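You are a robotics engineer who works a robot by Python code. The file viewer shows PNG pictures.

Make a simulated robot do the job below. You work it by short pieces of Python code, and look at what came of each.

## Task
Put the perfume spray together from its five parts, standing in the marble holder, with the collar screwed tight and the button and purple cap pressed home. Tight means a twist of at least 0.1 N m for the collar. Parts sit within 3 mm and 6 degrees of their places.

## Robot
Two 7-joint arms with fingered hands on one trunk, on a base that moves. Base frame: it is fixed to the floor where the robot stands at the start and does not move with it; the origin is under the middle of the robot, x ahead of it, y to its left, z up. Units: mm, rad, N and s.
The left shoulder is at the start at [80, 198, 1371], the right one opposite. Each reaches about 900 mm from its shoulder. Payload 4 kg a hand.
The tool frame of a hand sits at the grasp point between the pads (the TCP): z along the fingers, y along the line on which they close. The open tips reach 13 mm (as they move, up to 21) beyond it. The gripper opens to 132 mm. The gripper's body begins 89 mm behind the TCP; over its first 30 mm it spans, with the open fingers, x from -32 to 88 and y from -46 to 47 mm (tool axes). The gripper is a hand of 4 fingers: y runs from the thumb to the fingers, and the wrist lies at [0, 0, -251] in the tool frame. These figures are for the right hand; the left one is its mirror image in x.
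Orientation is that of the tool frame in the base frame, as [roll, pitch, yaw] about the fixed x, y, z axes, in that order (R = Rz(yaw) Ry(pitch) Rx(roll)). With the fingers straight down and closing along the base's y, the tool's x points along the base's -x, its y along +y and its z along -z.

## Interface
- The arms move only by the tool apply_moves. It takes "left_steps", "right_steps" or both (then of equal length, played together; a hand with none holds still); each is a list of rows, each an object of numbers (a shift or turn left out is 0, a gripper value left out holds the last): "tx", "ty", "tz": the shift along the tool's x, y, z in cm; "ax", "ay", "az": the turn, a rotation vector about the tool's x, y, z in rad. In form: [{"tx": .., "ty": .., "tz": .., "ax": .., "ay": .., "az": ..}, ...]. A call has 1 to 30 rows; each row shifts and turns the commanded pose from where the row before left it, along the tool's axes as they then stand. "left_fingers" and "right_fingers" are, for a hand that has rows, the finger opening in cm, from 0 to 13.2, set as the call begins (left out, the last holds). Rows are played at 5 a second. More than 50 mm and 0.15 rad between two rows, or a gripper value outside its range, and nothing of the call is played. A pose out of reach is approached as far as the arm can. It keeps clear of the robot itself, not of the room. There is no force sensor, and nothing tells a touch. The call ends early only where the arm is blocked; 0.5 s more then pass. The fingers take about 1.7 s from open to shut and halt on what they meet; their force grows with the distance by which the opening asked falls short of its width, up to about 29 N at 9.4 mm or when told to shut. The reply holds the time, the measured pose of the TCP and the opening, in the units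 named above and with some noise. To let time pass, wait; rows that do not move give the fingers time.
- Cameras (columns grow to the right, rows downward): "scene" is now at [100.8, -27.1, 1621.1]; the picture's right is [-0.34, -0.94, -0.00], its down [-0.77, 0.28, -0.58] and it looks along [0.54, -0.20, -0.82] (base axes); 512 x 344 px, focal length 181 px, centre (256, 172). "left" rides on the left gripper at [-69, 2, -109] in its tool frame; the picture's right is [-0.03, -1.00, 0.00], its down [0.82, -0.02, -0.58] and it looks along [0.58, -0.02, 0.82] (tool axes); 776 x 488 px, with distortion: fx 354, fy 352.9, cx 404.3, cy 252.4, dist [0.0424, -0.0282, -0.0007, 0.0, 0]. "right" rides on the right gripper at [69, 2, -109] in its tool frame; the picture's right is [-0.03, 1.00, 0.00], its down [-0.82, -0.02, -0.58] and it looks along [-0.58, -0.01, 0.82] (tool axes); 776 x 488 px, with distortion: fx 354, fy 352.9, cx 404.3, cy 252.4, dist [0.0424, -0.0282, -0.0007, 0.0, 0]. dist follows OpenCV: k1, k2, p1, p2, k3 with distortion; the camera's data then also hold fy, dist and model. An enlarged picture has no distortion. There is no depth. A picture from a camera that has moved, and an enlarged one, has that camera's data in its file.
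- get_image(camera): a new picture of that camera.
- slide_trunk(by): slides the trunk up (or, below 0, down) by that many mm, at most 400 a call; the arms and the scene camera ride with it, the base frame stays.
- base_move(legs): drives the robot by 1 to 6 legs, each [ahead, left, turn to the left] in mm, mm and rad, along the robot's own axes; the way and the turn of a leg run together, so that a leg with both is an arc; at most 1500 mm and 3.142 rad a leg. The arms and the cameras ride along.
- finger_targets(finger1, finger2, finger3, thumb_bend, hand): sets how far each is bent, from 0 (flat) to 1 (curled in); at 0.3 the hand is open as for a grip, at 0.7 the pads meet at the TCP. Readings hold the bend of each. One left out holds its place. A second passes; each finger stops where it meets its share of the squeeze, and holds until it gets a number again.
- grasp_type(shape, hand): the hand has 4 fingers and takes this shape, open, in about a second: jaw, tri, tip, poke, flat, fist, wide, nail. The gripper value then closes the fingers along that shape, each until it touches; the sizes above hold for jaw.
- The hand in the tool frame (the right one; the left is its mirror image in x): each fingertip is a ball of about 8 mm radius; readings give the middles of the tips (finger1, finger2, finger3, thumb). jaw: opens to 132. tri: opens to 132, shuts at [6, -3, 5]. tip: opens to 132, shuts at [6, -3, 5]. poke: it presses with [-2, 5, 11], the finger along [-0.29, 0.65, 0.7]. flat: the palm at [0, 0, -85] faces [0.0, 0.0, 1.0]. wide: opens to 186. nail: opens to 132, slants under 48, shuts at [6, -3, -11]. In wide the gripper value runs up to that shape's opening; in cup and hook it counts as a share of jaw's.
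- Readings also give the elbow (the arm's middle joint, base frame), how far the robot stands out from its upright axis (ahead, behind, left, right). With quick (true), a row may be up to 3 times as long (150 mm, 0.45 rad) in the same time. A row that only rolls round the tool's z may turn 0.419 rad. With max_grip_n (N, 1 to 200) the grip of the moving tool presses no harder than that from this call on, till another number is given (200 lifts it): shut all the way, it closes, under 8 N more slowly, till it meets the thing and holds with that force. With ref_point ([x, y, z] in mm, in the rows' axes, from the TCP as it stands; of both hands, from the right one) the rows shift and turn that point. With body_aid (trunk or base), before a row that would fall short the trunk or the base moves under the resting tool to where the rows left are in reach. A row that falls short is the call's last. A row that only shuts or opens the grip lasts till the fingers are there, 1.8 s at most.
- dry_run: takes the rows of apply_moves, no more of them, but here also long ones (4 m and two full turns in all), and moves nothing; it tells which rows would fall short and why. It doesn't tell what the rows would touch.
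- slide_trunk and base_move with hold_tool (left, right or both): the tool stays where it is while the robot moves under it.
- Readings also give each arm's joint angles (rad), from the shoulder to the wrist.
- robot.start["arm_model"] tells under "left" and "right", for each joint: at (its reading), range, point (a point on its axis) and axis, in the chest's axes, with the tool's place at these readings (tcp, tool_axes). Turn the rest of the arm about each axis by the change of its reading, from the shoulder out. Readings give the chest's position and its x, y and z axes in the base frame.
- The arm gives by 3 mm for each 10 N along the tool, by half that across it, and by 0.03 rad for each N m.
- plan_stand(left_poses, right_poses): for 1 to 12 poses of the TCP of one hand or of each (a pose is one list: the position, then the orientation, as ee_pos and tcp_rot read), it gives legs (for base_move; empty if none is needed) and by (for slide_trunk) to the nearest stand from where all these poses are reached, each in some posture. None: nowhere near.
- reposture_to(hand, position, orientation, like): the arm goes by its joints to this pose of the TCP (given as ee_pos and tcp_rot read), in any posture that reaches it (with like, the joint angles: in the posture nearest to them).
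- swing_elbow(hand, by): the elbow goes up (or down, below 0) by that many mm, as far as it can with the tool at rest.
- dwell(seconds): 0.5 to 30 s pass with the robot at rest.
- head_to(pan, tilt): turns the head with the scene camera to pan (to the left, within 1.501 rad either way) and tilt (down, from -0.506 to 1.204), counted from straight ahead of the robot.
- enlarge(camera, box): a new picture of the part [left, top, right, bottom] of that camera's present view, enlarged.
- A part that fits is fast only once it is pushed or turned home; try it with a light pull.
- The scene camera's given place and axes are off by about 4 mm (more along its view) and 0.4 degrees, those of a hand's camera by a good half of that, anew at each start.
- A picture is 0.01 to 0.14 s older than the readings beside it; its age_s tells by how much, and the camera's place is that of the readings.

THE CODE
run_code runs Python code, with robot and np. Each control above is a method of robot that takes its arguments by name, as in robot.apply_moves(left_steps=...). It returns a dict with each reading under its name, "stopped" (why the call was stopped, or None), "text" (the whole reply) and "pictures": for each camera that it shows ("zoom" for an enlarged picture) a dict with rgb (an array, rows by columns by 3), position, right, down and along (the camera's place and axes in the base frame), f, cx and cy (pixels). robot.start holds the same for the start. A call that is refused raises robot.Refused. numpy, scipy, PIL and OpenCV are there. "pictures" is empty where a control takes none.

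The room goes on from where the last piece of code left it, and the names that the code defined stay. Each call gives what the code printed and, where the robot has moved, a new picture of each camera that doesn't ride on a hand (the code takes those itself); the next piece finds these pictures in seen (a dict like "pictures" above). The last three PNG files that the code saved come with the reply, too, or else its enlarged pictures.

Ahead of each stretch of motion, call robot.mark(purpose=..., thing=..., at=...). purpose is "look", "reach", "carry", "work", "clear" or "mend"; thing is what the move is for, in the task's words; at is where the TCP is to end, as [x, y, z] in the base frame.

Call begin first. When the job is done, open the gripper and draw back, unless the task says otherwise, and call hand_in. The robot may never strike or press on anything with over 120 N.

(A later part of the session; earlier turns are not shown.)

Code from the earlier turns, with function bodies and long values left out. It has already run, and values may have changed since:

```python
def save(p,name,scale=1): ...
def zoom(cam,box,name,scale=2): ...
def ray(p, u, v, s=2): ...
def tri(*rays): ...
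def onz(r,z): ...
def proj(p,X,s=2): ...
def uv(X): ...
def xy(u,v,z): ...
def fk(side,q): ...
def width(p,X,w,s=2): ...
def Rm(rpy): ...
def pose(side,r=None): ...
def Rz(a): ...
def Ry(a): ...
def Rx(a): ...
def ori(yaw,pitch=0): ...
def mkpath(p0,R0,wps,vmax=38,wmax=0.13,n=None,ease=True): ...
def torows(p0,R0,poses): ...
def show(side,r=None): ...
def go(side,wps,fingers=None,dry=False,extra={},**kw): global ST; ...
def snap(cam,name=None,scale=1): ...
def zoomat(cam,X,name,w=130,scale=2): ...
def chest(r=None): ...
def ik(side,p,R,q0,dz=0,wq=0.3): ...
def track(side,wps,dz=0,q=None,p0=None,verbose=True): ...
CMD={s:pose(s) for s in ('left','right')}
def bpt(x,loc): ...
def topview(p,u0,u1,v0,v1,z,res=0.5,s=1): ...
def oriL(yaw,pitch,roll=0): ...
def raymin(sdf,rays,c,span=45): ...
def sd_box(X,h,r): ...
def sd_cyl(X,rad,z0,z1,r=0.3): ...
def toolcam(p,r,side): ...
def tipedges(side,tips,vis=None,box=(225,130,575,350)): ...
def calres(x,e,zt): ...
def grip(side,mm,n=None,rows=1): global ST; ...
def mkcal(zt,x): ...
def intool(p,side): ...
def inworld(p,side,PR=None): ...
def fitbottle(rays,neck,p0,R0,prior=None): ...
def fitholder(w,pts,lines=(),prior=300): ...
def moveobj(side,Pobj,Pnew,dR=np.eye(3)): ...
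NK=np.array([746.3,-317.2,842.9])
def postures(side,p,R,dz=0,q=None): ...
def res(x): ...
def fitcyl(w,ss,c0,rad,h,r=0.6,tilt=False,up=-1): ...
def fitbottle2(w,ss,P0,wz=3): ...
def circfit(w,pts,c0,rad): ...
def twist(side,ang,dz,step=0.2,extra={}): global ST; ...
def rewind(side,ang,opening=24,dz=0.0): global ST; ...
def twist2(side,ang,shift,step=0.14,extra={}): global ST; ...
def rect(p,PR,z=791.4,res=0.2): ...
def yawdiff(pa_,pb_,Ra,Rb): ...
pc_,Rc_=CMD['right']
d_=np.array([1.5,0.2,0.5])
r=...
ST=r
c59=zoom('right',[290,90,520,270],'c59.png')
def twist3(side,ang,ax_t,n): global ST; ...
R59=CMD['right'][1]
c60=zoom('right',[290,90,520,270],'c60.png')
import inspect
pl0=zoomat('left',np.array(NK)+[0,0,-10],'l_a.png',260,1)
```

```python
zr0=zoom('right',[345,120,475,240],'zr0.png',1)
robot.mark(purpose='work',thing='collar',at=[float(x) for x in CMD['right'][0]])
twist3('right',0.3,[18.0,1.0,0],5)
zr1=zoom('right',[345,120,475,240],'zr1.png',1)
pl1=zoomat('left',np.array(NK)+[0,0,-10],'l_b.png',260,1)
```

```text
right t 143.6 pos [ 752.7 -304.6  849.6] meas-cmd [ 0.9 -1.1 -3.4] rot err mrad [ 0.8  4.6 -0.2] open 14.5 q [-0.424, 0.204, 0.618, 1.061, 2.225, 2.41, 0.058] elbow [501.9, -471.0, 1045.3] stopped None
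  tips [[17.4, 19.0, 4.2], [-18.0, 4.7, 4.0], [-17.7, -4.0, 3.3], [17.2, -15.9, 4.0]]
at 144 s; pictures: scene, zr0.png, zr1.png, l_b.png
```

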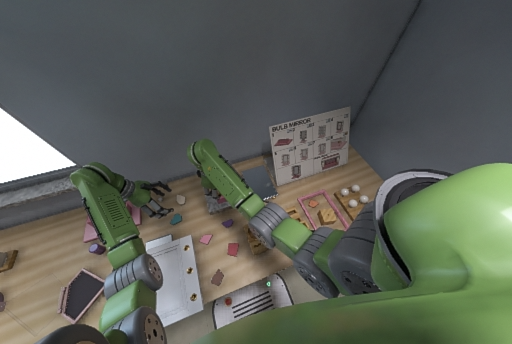

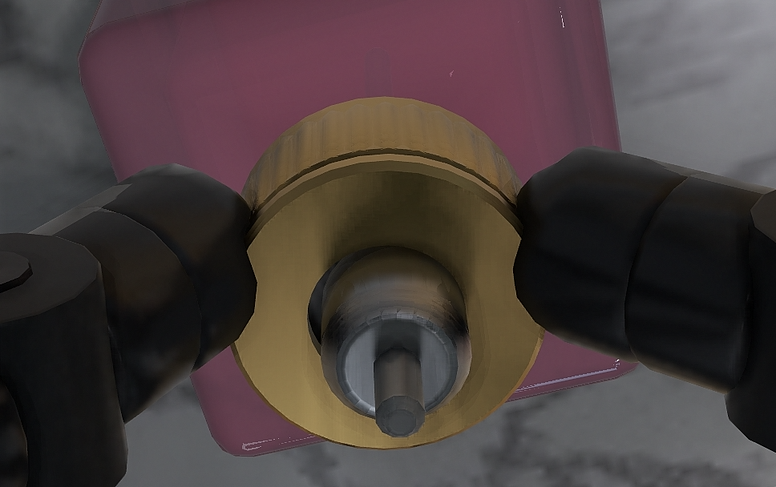

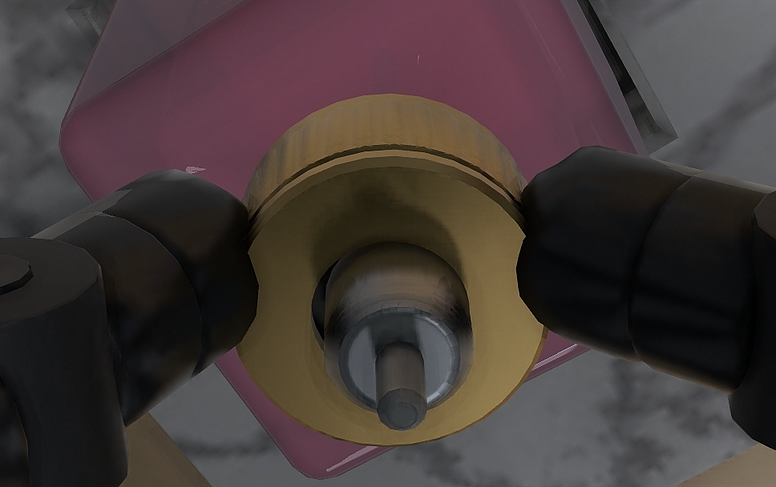

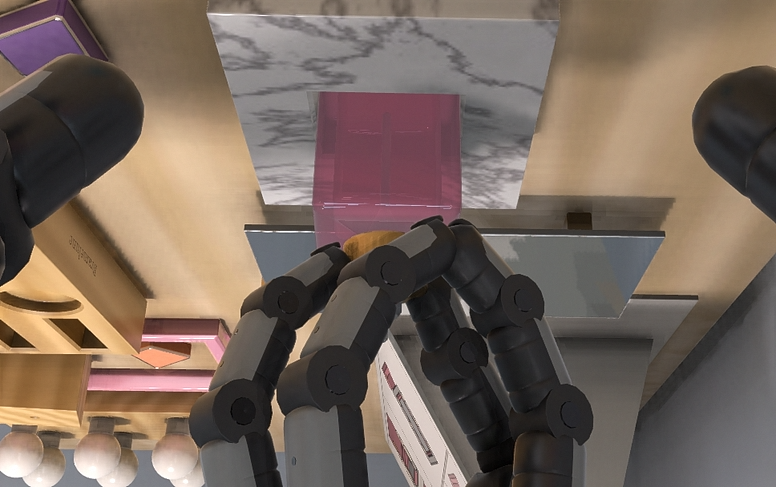

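```python
from PIL import Image
import cv2
def enh(z,box):
    a=z['rgb'][box[1]:box[3],box[0]:box[2]].astype(np.float32)
    g=a.mean(2); g=g-cv2.GaussianBlur(g,(0,0),12); g=np.clip(128+g*10,0,255).astype(np.uint8)
    return cv2.resize(g,None,fx=3.5,fy=3.5,interpolation=cv2.INTER_CUBIC)
A=enh(zr0,[230,85,540,235]);B=enh(zr1,[233,82,543,232])
Image.fromarray(np.vstack([A,B])).save('cmp.png')
A=cv2.resize(zr0['rgb'][85:460,220:560],None,fx=2,fy=2,interpolation=cv2.INTER_CUBIC);B=cv2.resize(zr1['rgb'][82:457,223:563],None,fx=2,fy=2,interpolation=cv2.INTER_CUBIC)
Image.fromarray(np.clip(np.hstack([A,B]).astype(float)*1.6,0,255).astype(np.uint8)).save('cmp2.png')
```

```text
at 144 s; pictures: cmp.png, cmp2.png
```

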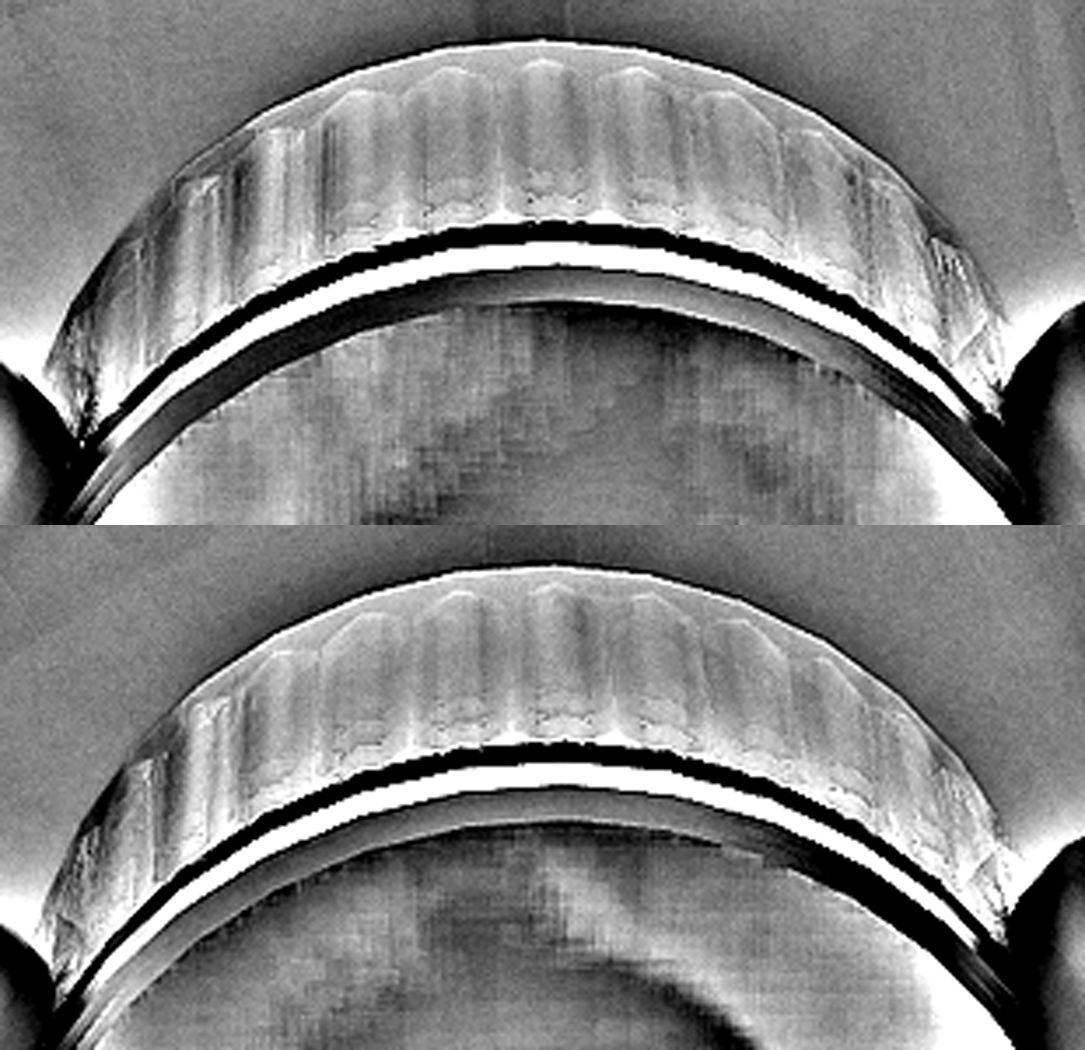

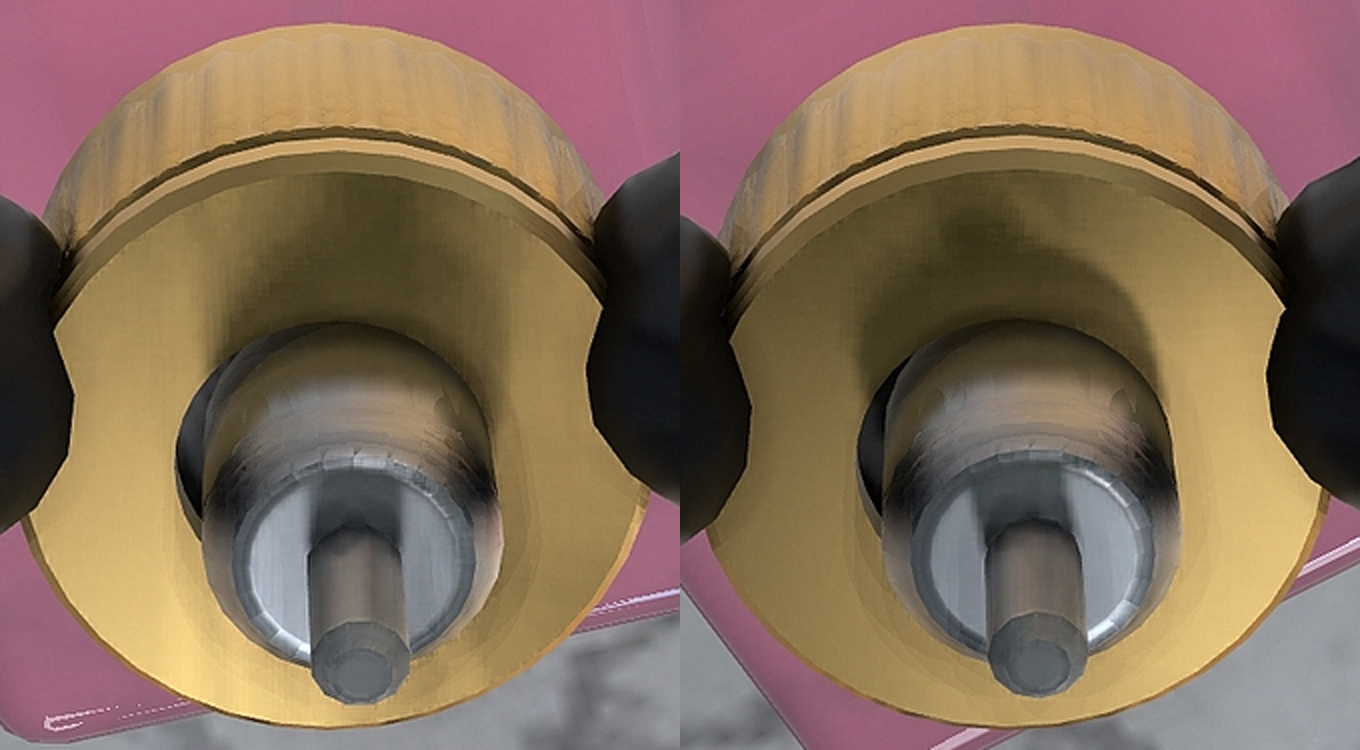

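```python
twist3('right',0.49,[18.0,1.0,0],6)
zr2=zoom('right',[345,120,475,240],'zr2.png',1)
pl2=zoomat('left',np.array(NK)+[0,0,-10],'l_c.png',260,1)
A=enh(zr1,[233,82,543,232]);B=enh(zr2,[233,82,543,232])
Image.fromarray(np.vstack([A,B])).save('cmp.png')
```

```text
right t 145.4 pos [ 759.1 -310.2  852.5] meas-cmd [ 0.6 -1.1 -0.5] rot err mrad [ 0.1  4.  -5.2] open 3.8 q [-0.408, 0.251, 0.541, 1.107, 2.203, 2.443, 0.513] elbow [503.4, -470.8, 1039.8] stopped None
  tips [[19.2, 9.1, 3.0], [-18.4, 7.6, 5.2], [-17.5, -1.8, 3.6], [18.5, -6.8, 3.1]]
at 145 s; pictures: scene, zr2.png, l_c.png, cmp.png
```

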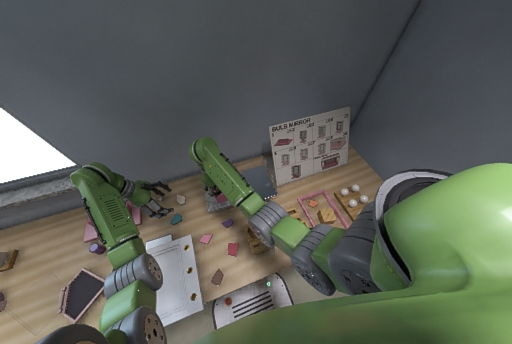

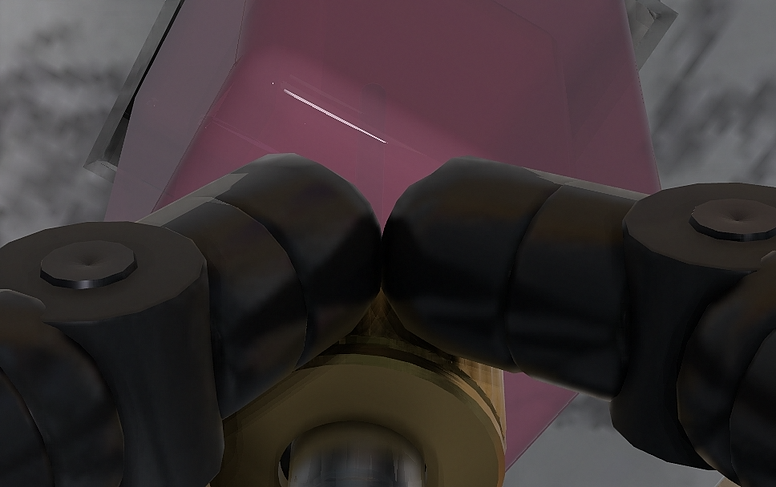

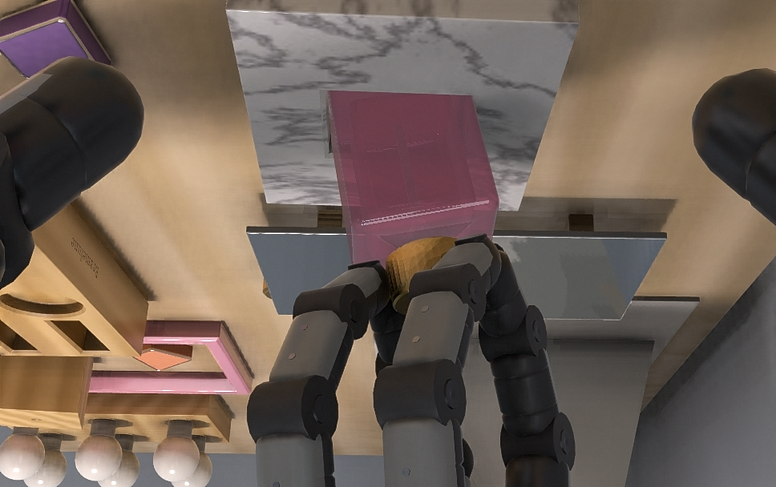

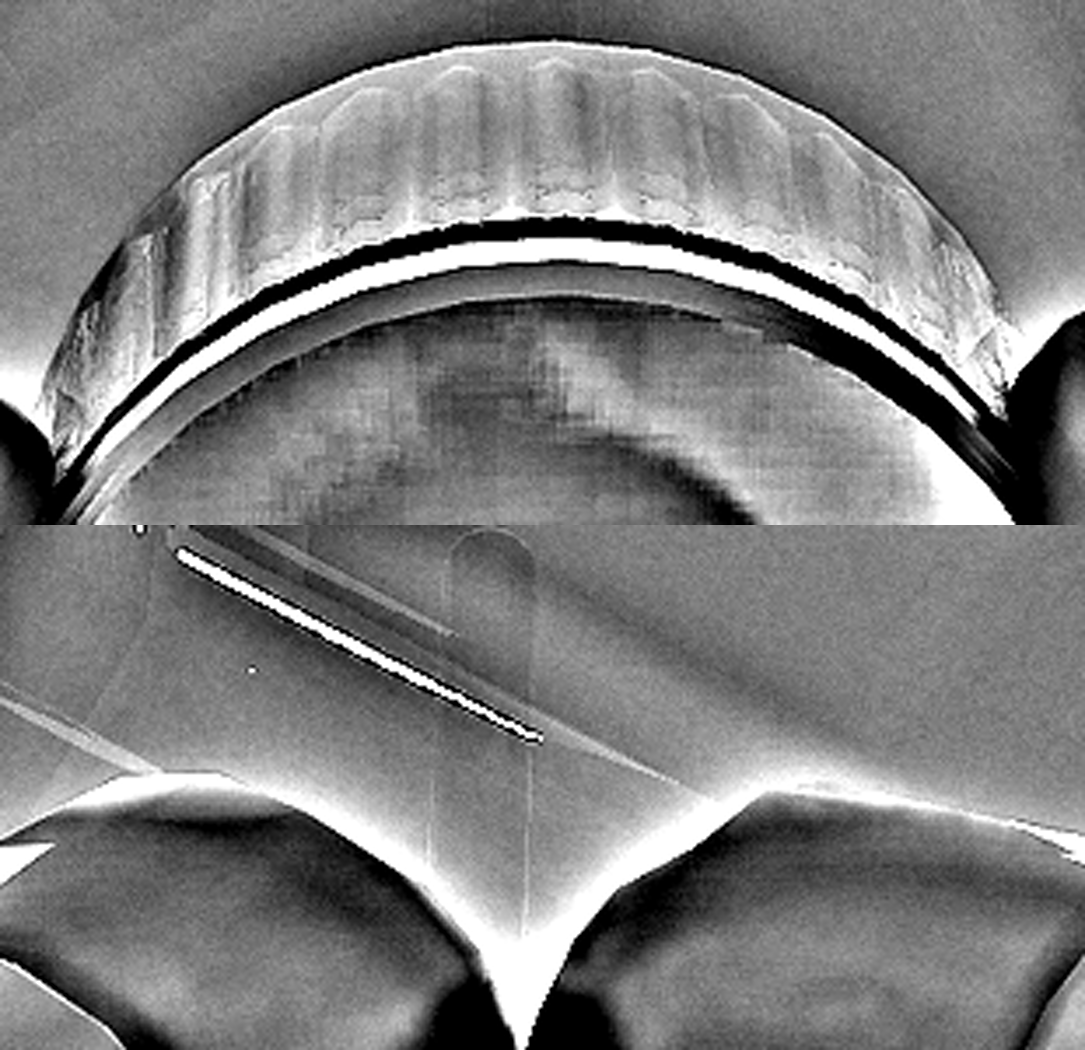

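```python
pr=snap('right','r_b.png')
pl3=zoomat('left',np.array(NK)+[5,0,-15],'l_d.png',220,2)
ps=zoomat('scene',np.array(NK)+[0,0,-30],'s_b.png',86,2)
```

```text
at 145 s; pictures: r_b.png, l_d.png, s_b.png
```

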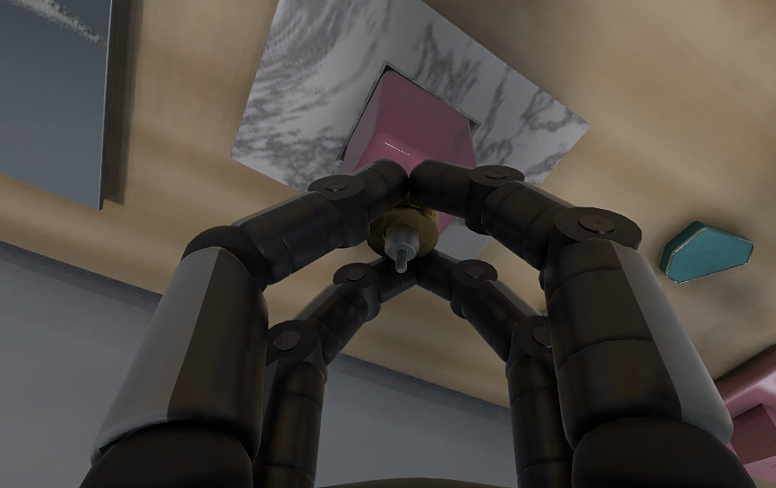

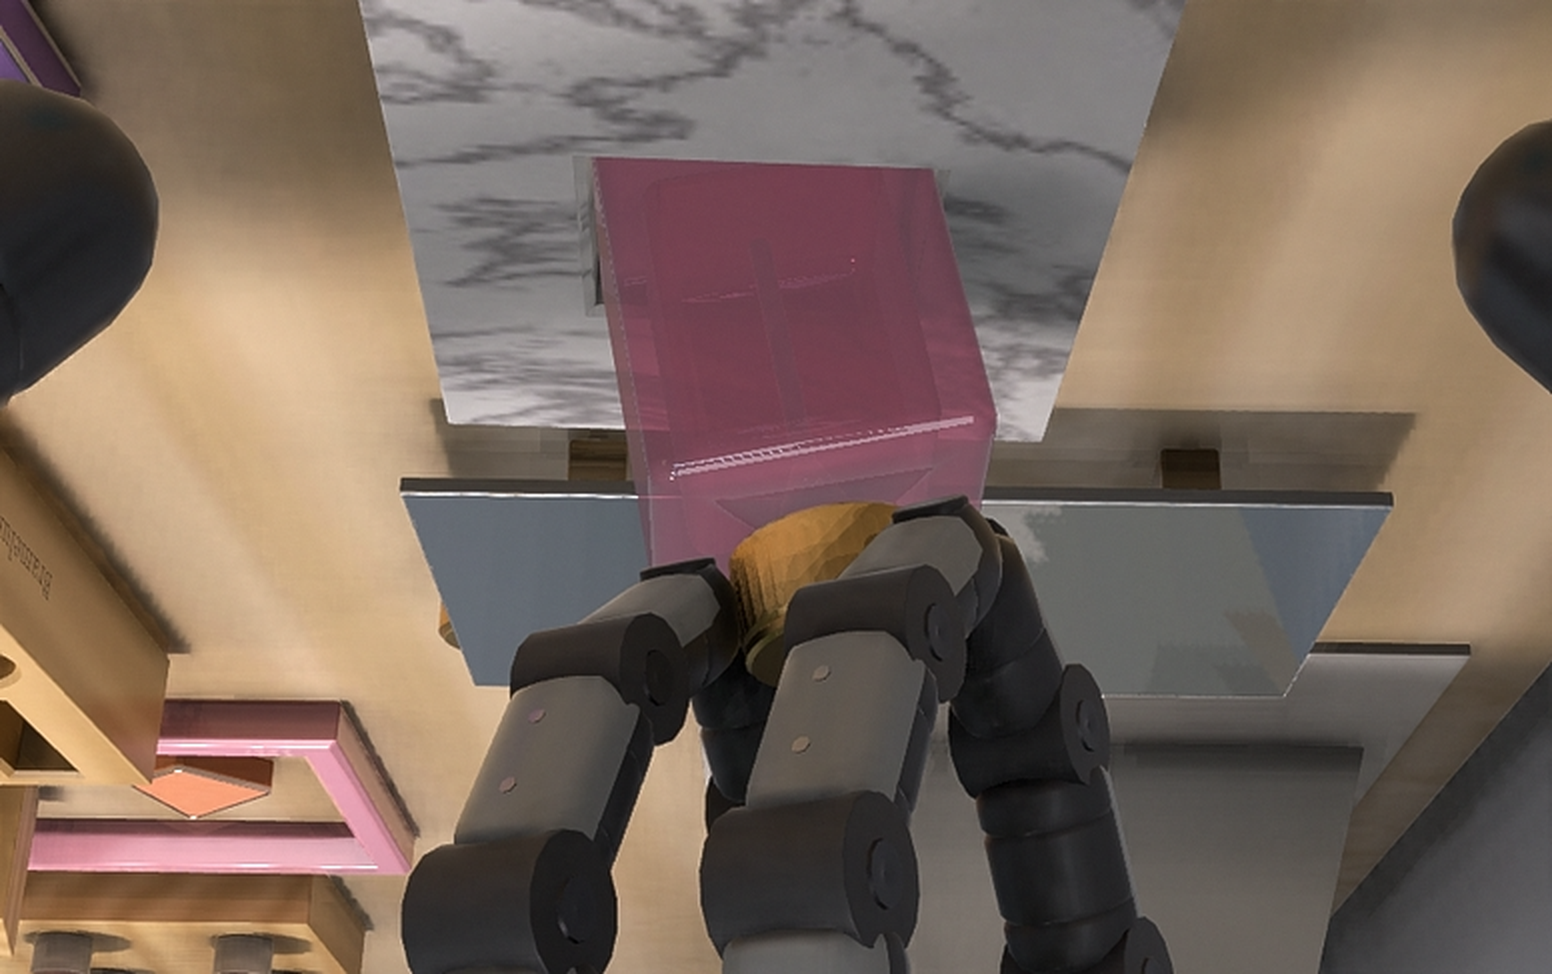

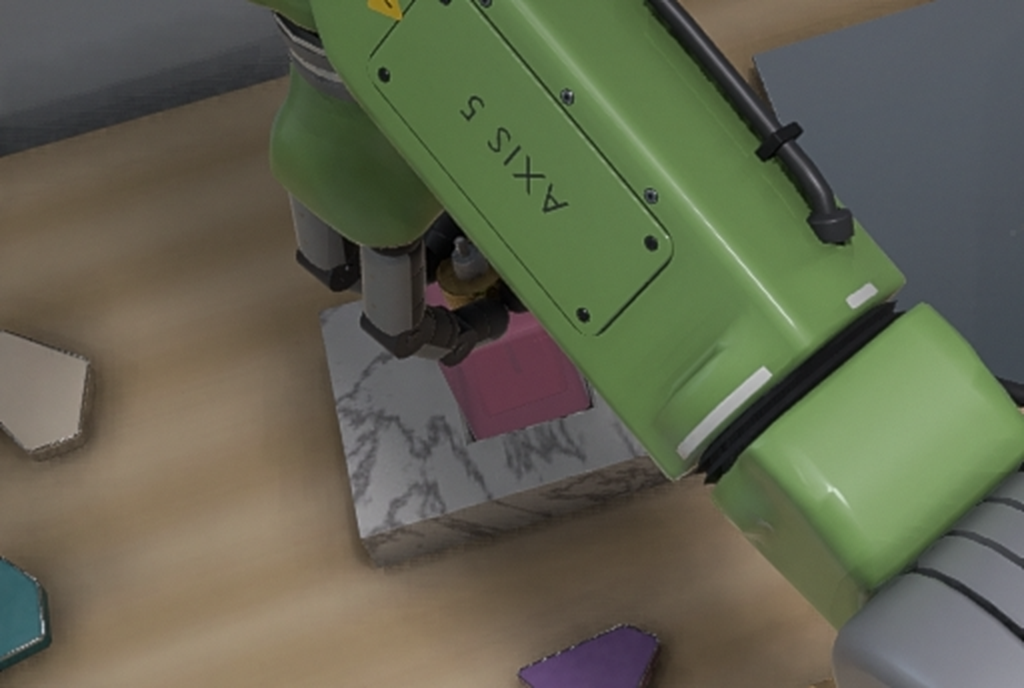

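```python
w0=inworld(pl0,'left'); w3=inworld(pl3,'left')
def onz_(w,u,v,z,s): return onz(ray(w,u,v,s),z)
a=[onz_(w0,*q,791.4,1) for q in [(308,91),(463,94),(262,205),(520,208),(208,13),(558,19)]]
b=[onz_(w3,*q,791.4,2) for q in [(573,155),(950,170),(447,422),(1043,441),(586,316)]]
w2=inworld(pl2,'left'); b+= [onz_(w2,*q,791.4,1) for q in [(226,10),(578,22)]]
print(np.round(a,1)); print(np.round(b,1))
print('yaw before',np.arctan2(*(a[3]-a[2])[[1,0]]),np.arctan2(*(a[5]-a[4])[[1,0]]),'after',np.arctan2(*(b[3]-b[2])[[1,0]]),np.arctan2(*(b[6]-b[5])[[1,0]]))
c0=(a[2]+a[3]+a[4]+a[5])/4; c1=(b[2]+b[3]+b[5]+b[6])/4
print(c0,c1,c1-c0)
wr=inworld(pr,'right',pose('right'))
c=[onz_(wr,*q,791.4,1) for q in [(386,61),(480,122),(231,157),(590,125)]]
print(np.round(c,1))
print(CMD['right'][0],pose('right')[0])
# stem tip in tool frame
pt=intool(pr,'right')
for z in (-8,-10,-12): 
    o,d=ray(pt,401,268,1); print(z,o+d*(z-o[2])/d[2])
```

```text
[[ 716.6 -301.4  791.4]
 [ 765.8 -293.7  791.4]
 [ 705.5 -400.4  791.4]
 [ 807.3 -382.9  791.4]
 [ 685.3 -260.6  791.4]
 [ 783.4 -244.6  791.4]]
[[ 719.9 -297.7  791.4]
 [ 770.7 -292.   791.4]
 [ 706.9 -394.6  791.4]
 [ 806.6 -382.7  791.4]
 [ 726.1 -348.3  791.4]
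 [ 690.3 -256.6  791.4]
 [ 789.  -243.6  791.4]]
yaw before 0.17037515117354285 0.16200973233545954 after 0.11800876281607722 0.13091593251819308
[ 745.4 -322.1  791.4] [ 748.2 -319.4  791.4] [2.8 2.7 0. ]
[[ 726.4 -346.1  791.4]
 [ 720.3 -297.5  791.4]
 [ 805.4 -381.5  791.4]
 [ 691.  -256.2  791.4]]
[ 758.5 -309.1  853. ] [ 759.1 -310.2  852.5]
-8 [-8.2 -2.6 -8. ]
-10 [ -6.7  -2.6 -10. ]
-12 [ -5.2  -2.5 -12. ]
at 145 s; pictures: none, as the robot has not moved
```

```python
p0,R0=CMD['right']; tgt=p0+np.array([-10.8,-9.0,0])
robot.mark(purpose='mend',thing='bottle in the marble holder',at=[float(x) for x in tgt])
go('right',[(tgt,R0)],fingers=17,vmax=2.5)
print(ST['right_fingertips'])
pl4=zoomat('left',np.array(NK)+[2,0,-12],'l_e.png',220,2)
pr4=zoom('right',[310,130,500,300],'r_c.png',1)
```

```text
right t 147.4 pos [ 750.2 -319.5  849.3] meas-cmd [ 2.5 -1.4 -3.7] rot err mrad [-1.3  4.1 -4.2] open 16.6 q [-0.403, 0.19, 0.574, 1.148, 2.183, 2.468, 0.489] elbow [494.4, -479.3, 1033.7] stopped None
[[17.4, 16.7, 5.2], [-17.9, 16.4, 5.1], [-18.3, -15.2, 4.3], [18.2, -16.7, 6.1]]
at 147 s; pictures: scene, l_e.png, r_c.png
```

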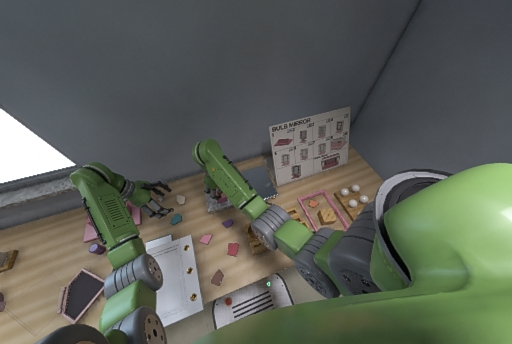

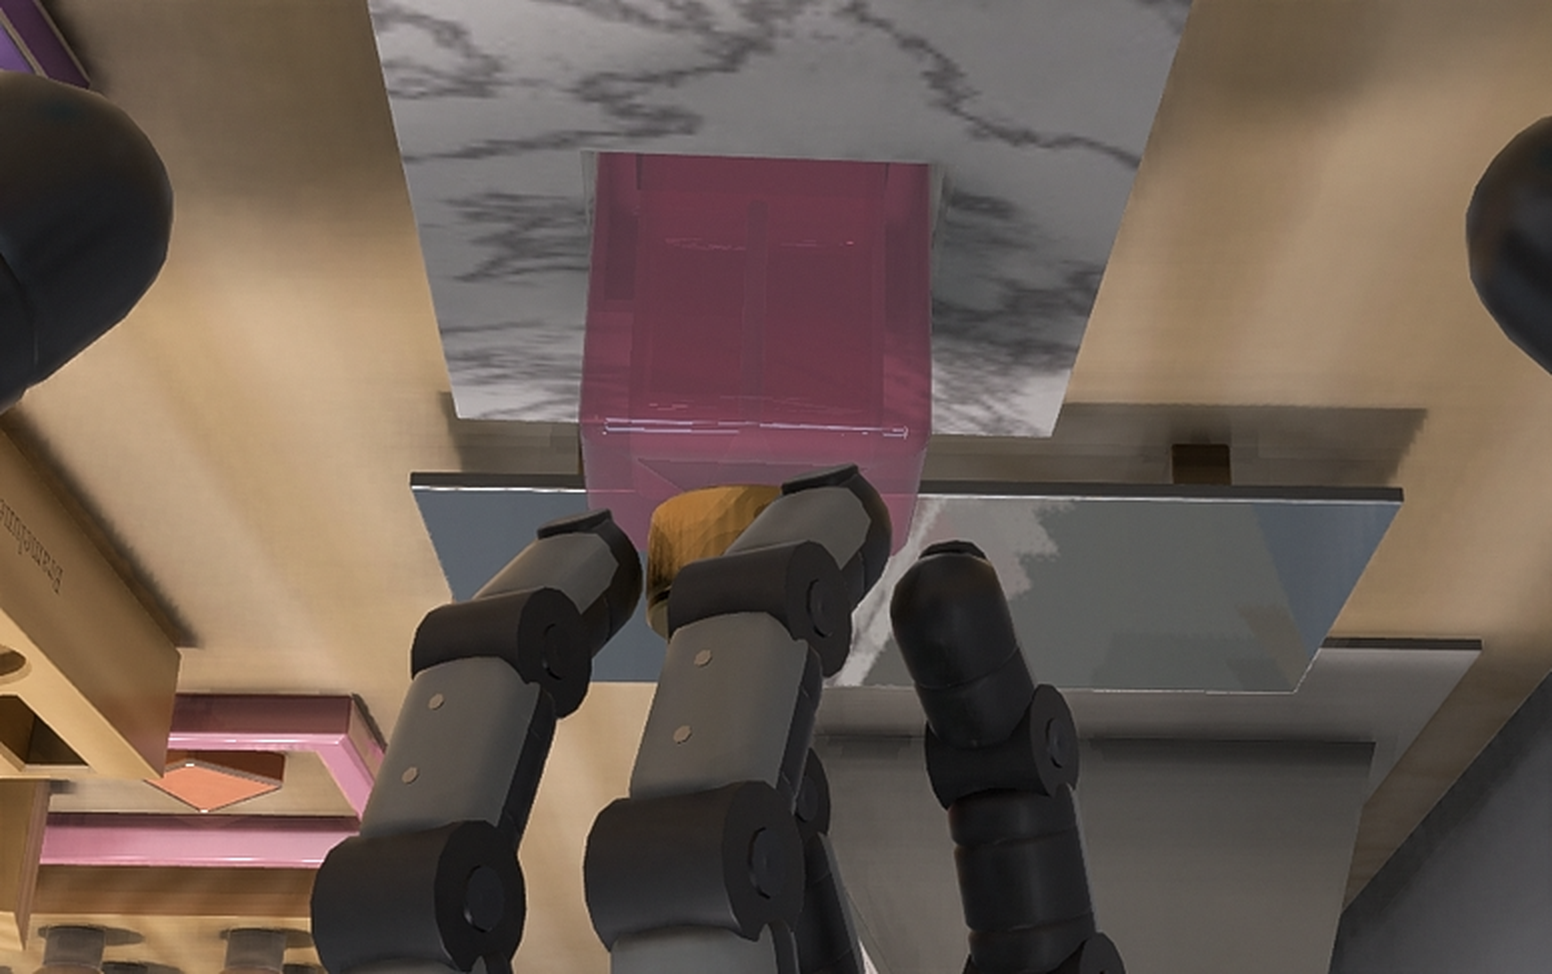

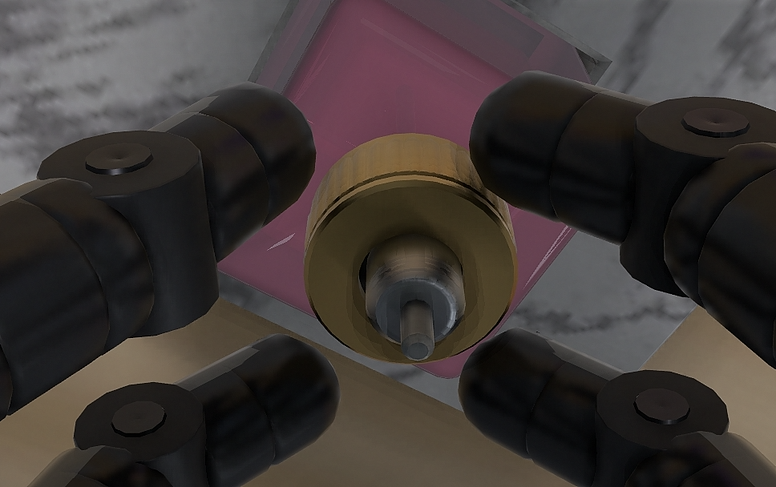

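```python
from scipy.optimize import least_squares
def fitcirc_tool(p,side,pts,rad,s=1,x0=(0,0,2)):
    q=intool(p,side)
    def res(x):
        out=[]
        for u,v in pts:
            o,d=ray(q,u,v,s); X=o+d*(x[2]-o[2])/d[2]; out.append(np.hypot(X[0]-x[0],X[1]-x[1])-rad)
        return out
    r=least_squares(res,x0); return r.x,np.round(r.fun,2)
zr3=zoom('right',[350,160,455,226],'zr3.png',1)
zr3=zoom('right',[345,150,475,232],'zr3.png',2)
print(fitcirc_tool(pr4,'right',[(304,272),(518,268),(411,173),(411,362),(335,203),(487,203),(335,332),(487,335)],13.55))
print(pose('right'))
```

```text
(array([2.3, 2.1, 3.1]), array([-0. , -0.2,  0.3,  0.2,  0.1, -0.2, -0.3,  0.2]))
(array([ 750.2, -319.5,  849.3]), array([[-0.8, -0.6, -0. ],
       [-0.6,  0.8, -0. ],
       [ 0. ,  0. , -1. ]]))
at 147 s; pictures: zr3.png
```

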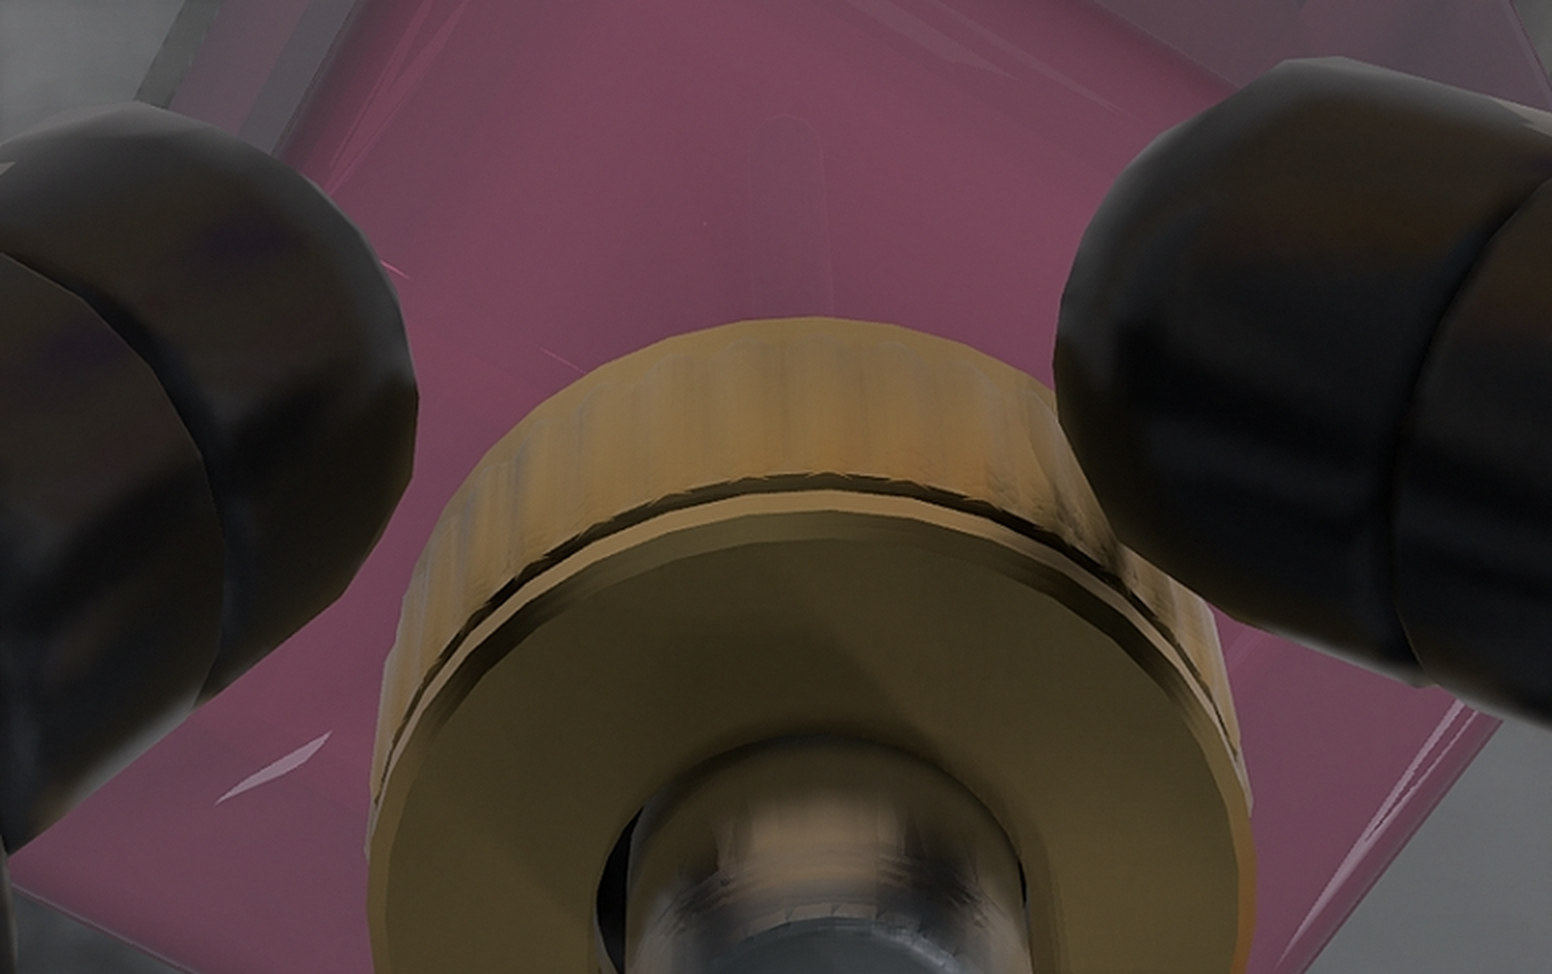

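```python
p0,R0=CMD['right']; tgt=p0+R0@np.array([2.3,1.9,2.0])
robot.mark(purpose='work',thing='collar',at=[float(x) for x in tgt])
go('right',[(tgt,R0)],vmax=4)
grip('right',0,29)
zr4=zoom('right',[335,180,465,262],'zr4.png',2)
pl5=zoomat('left',np.array(NK)+[2,0,-12],'l_f.png',220,2)
```

```text
right t 148.1 pos [ 746.  -318.6  848.4] meas-cmd [ 1.3 -0.5 -2.6] rot err mrad [-1.3  4.1 -4.2] open 16.5 q [-0.407, 0.176, 0.578, 1.159, 2.183, 2.47, 0.492] elbow [492.1, -482.2, 1029.9] stopped None
right t 149.2 pos [ 746.1 -318.1  848.3] meas-cmd [ 1.4 -0.  -2.7] rot err mrad [ 0.2  5.4 -4.2] open 0.1 q [-0.407, 0.175, 0.578, 1.161, 2.182, 2.47, 0.492] elbow [490.7, -479.6, 1031.3] stopped None
  tips [[17.9, 5.0, 4.4], [-18.1, 5.1, 4.4], [-18.2, -4.5, 4.0], [19.7, -4.0, 3.8]] bend [0.71, 0.71, 0.72, 0.7]
at 149 s; pictures: scene, zr4.png, l_f.png
```

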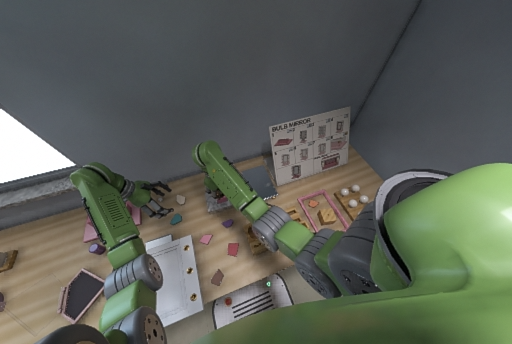

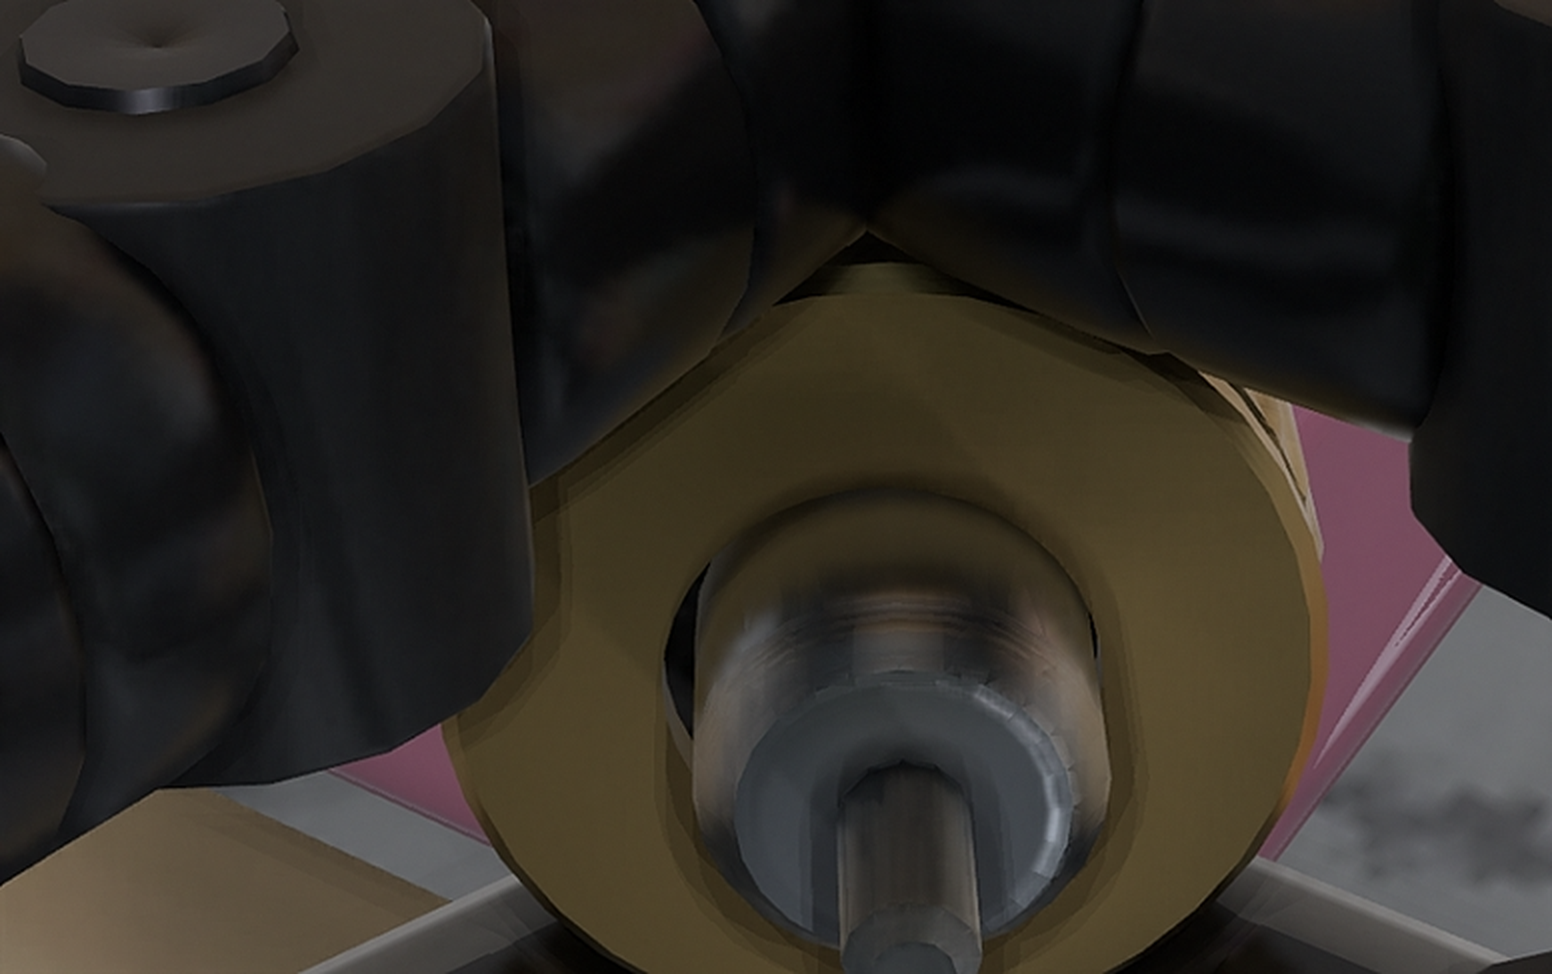

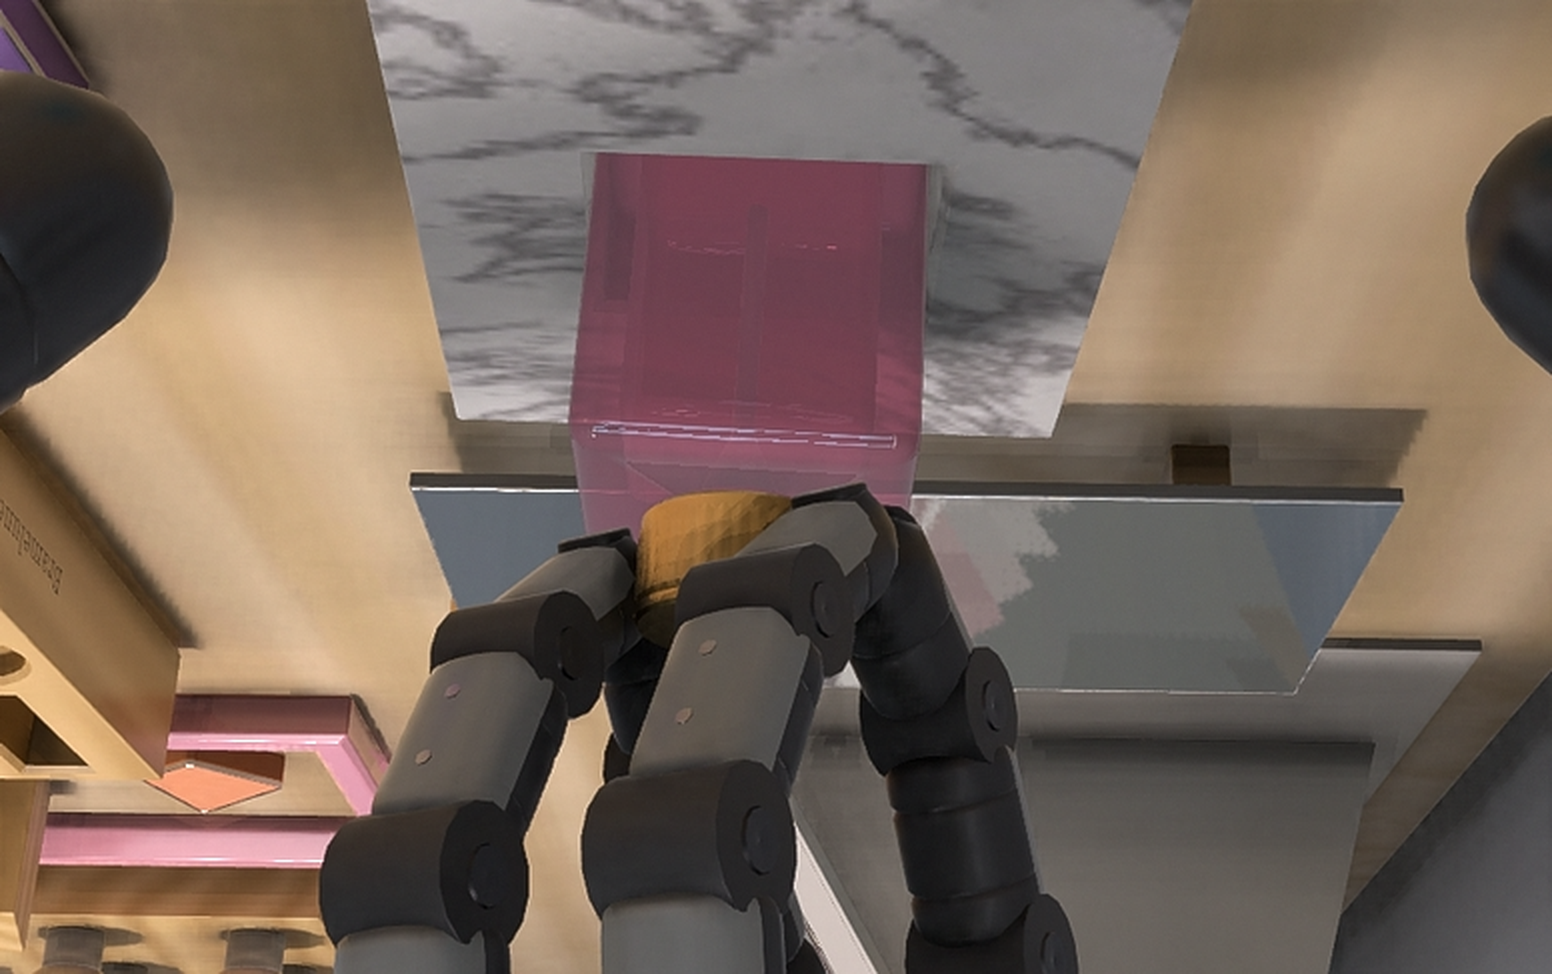

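```python
CA=np.array([747.5,-318.5,840.])
zl_a=zoomat('left',CA,'zl_a.png',128,1)
zr_a=zoom('right',[345,190,475,272],'zr_a.png',1)
twist3('right',0.29,[0,0.5,0],4)
zl_b=zoomat('left',CA,'zl_b.png',128,1)
zr_b=zoom('right',[345,190,475,272],'zr_b.png',1)
def up(z,box,k=3,gain=1.5):
    a=z['rgb'][box[1]:box[3],box[0]:box[2]].astype(np.float32)
    return np.clip(cv2.resize(a,None,fx=k,fy=k,interpolation=cv2.INTER_CUBIC)*gain,0,255).astype(np.uint8)
Image.fromarray(np.hstack([up(zl_a,[180,120,560,420],2,1.3),up(zl_b,[180,120,560,420],2,1.3)])).save('c1.png')
Image.fromarray(np.hstack([up(zr_a,[150,50,620,488],1.6,2.2),up(zr_b,[150,50,620,488],1.6,2.2)])).save('c2.png')
pl6=zoomat('left',np.array(NK)+[2,0,-12],'l_g.png',220,2)
```

```text
right t 150.5 pos [ 746.  -318.   848.1] meas-cmd [ 1.4  0.2 -2.9] rot err mrad [-3.9  2.7 -3.2] open 0.1 q [-0.41, 0.195, 0.534, 1.194, 2.162, 2.491, 0.764] elbow [490.0, -478.1, 1028.3] stopped None
  tips [[17.0, 3.0, 4.0], [-18.3, 2.1, 2.7], [-17.5, -4.1, 3.7], [20.3, -2.6, 2.6]]
at 150 s; pictures: scene, c1.png, c2.png, l_g.png
```

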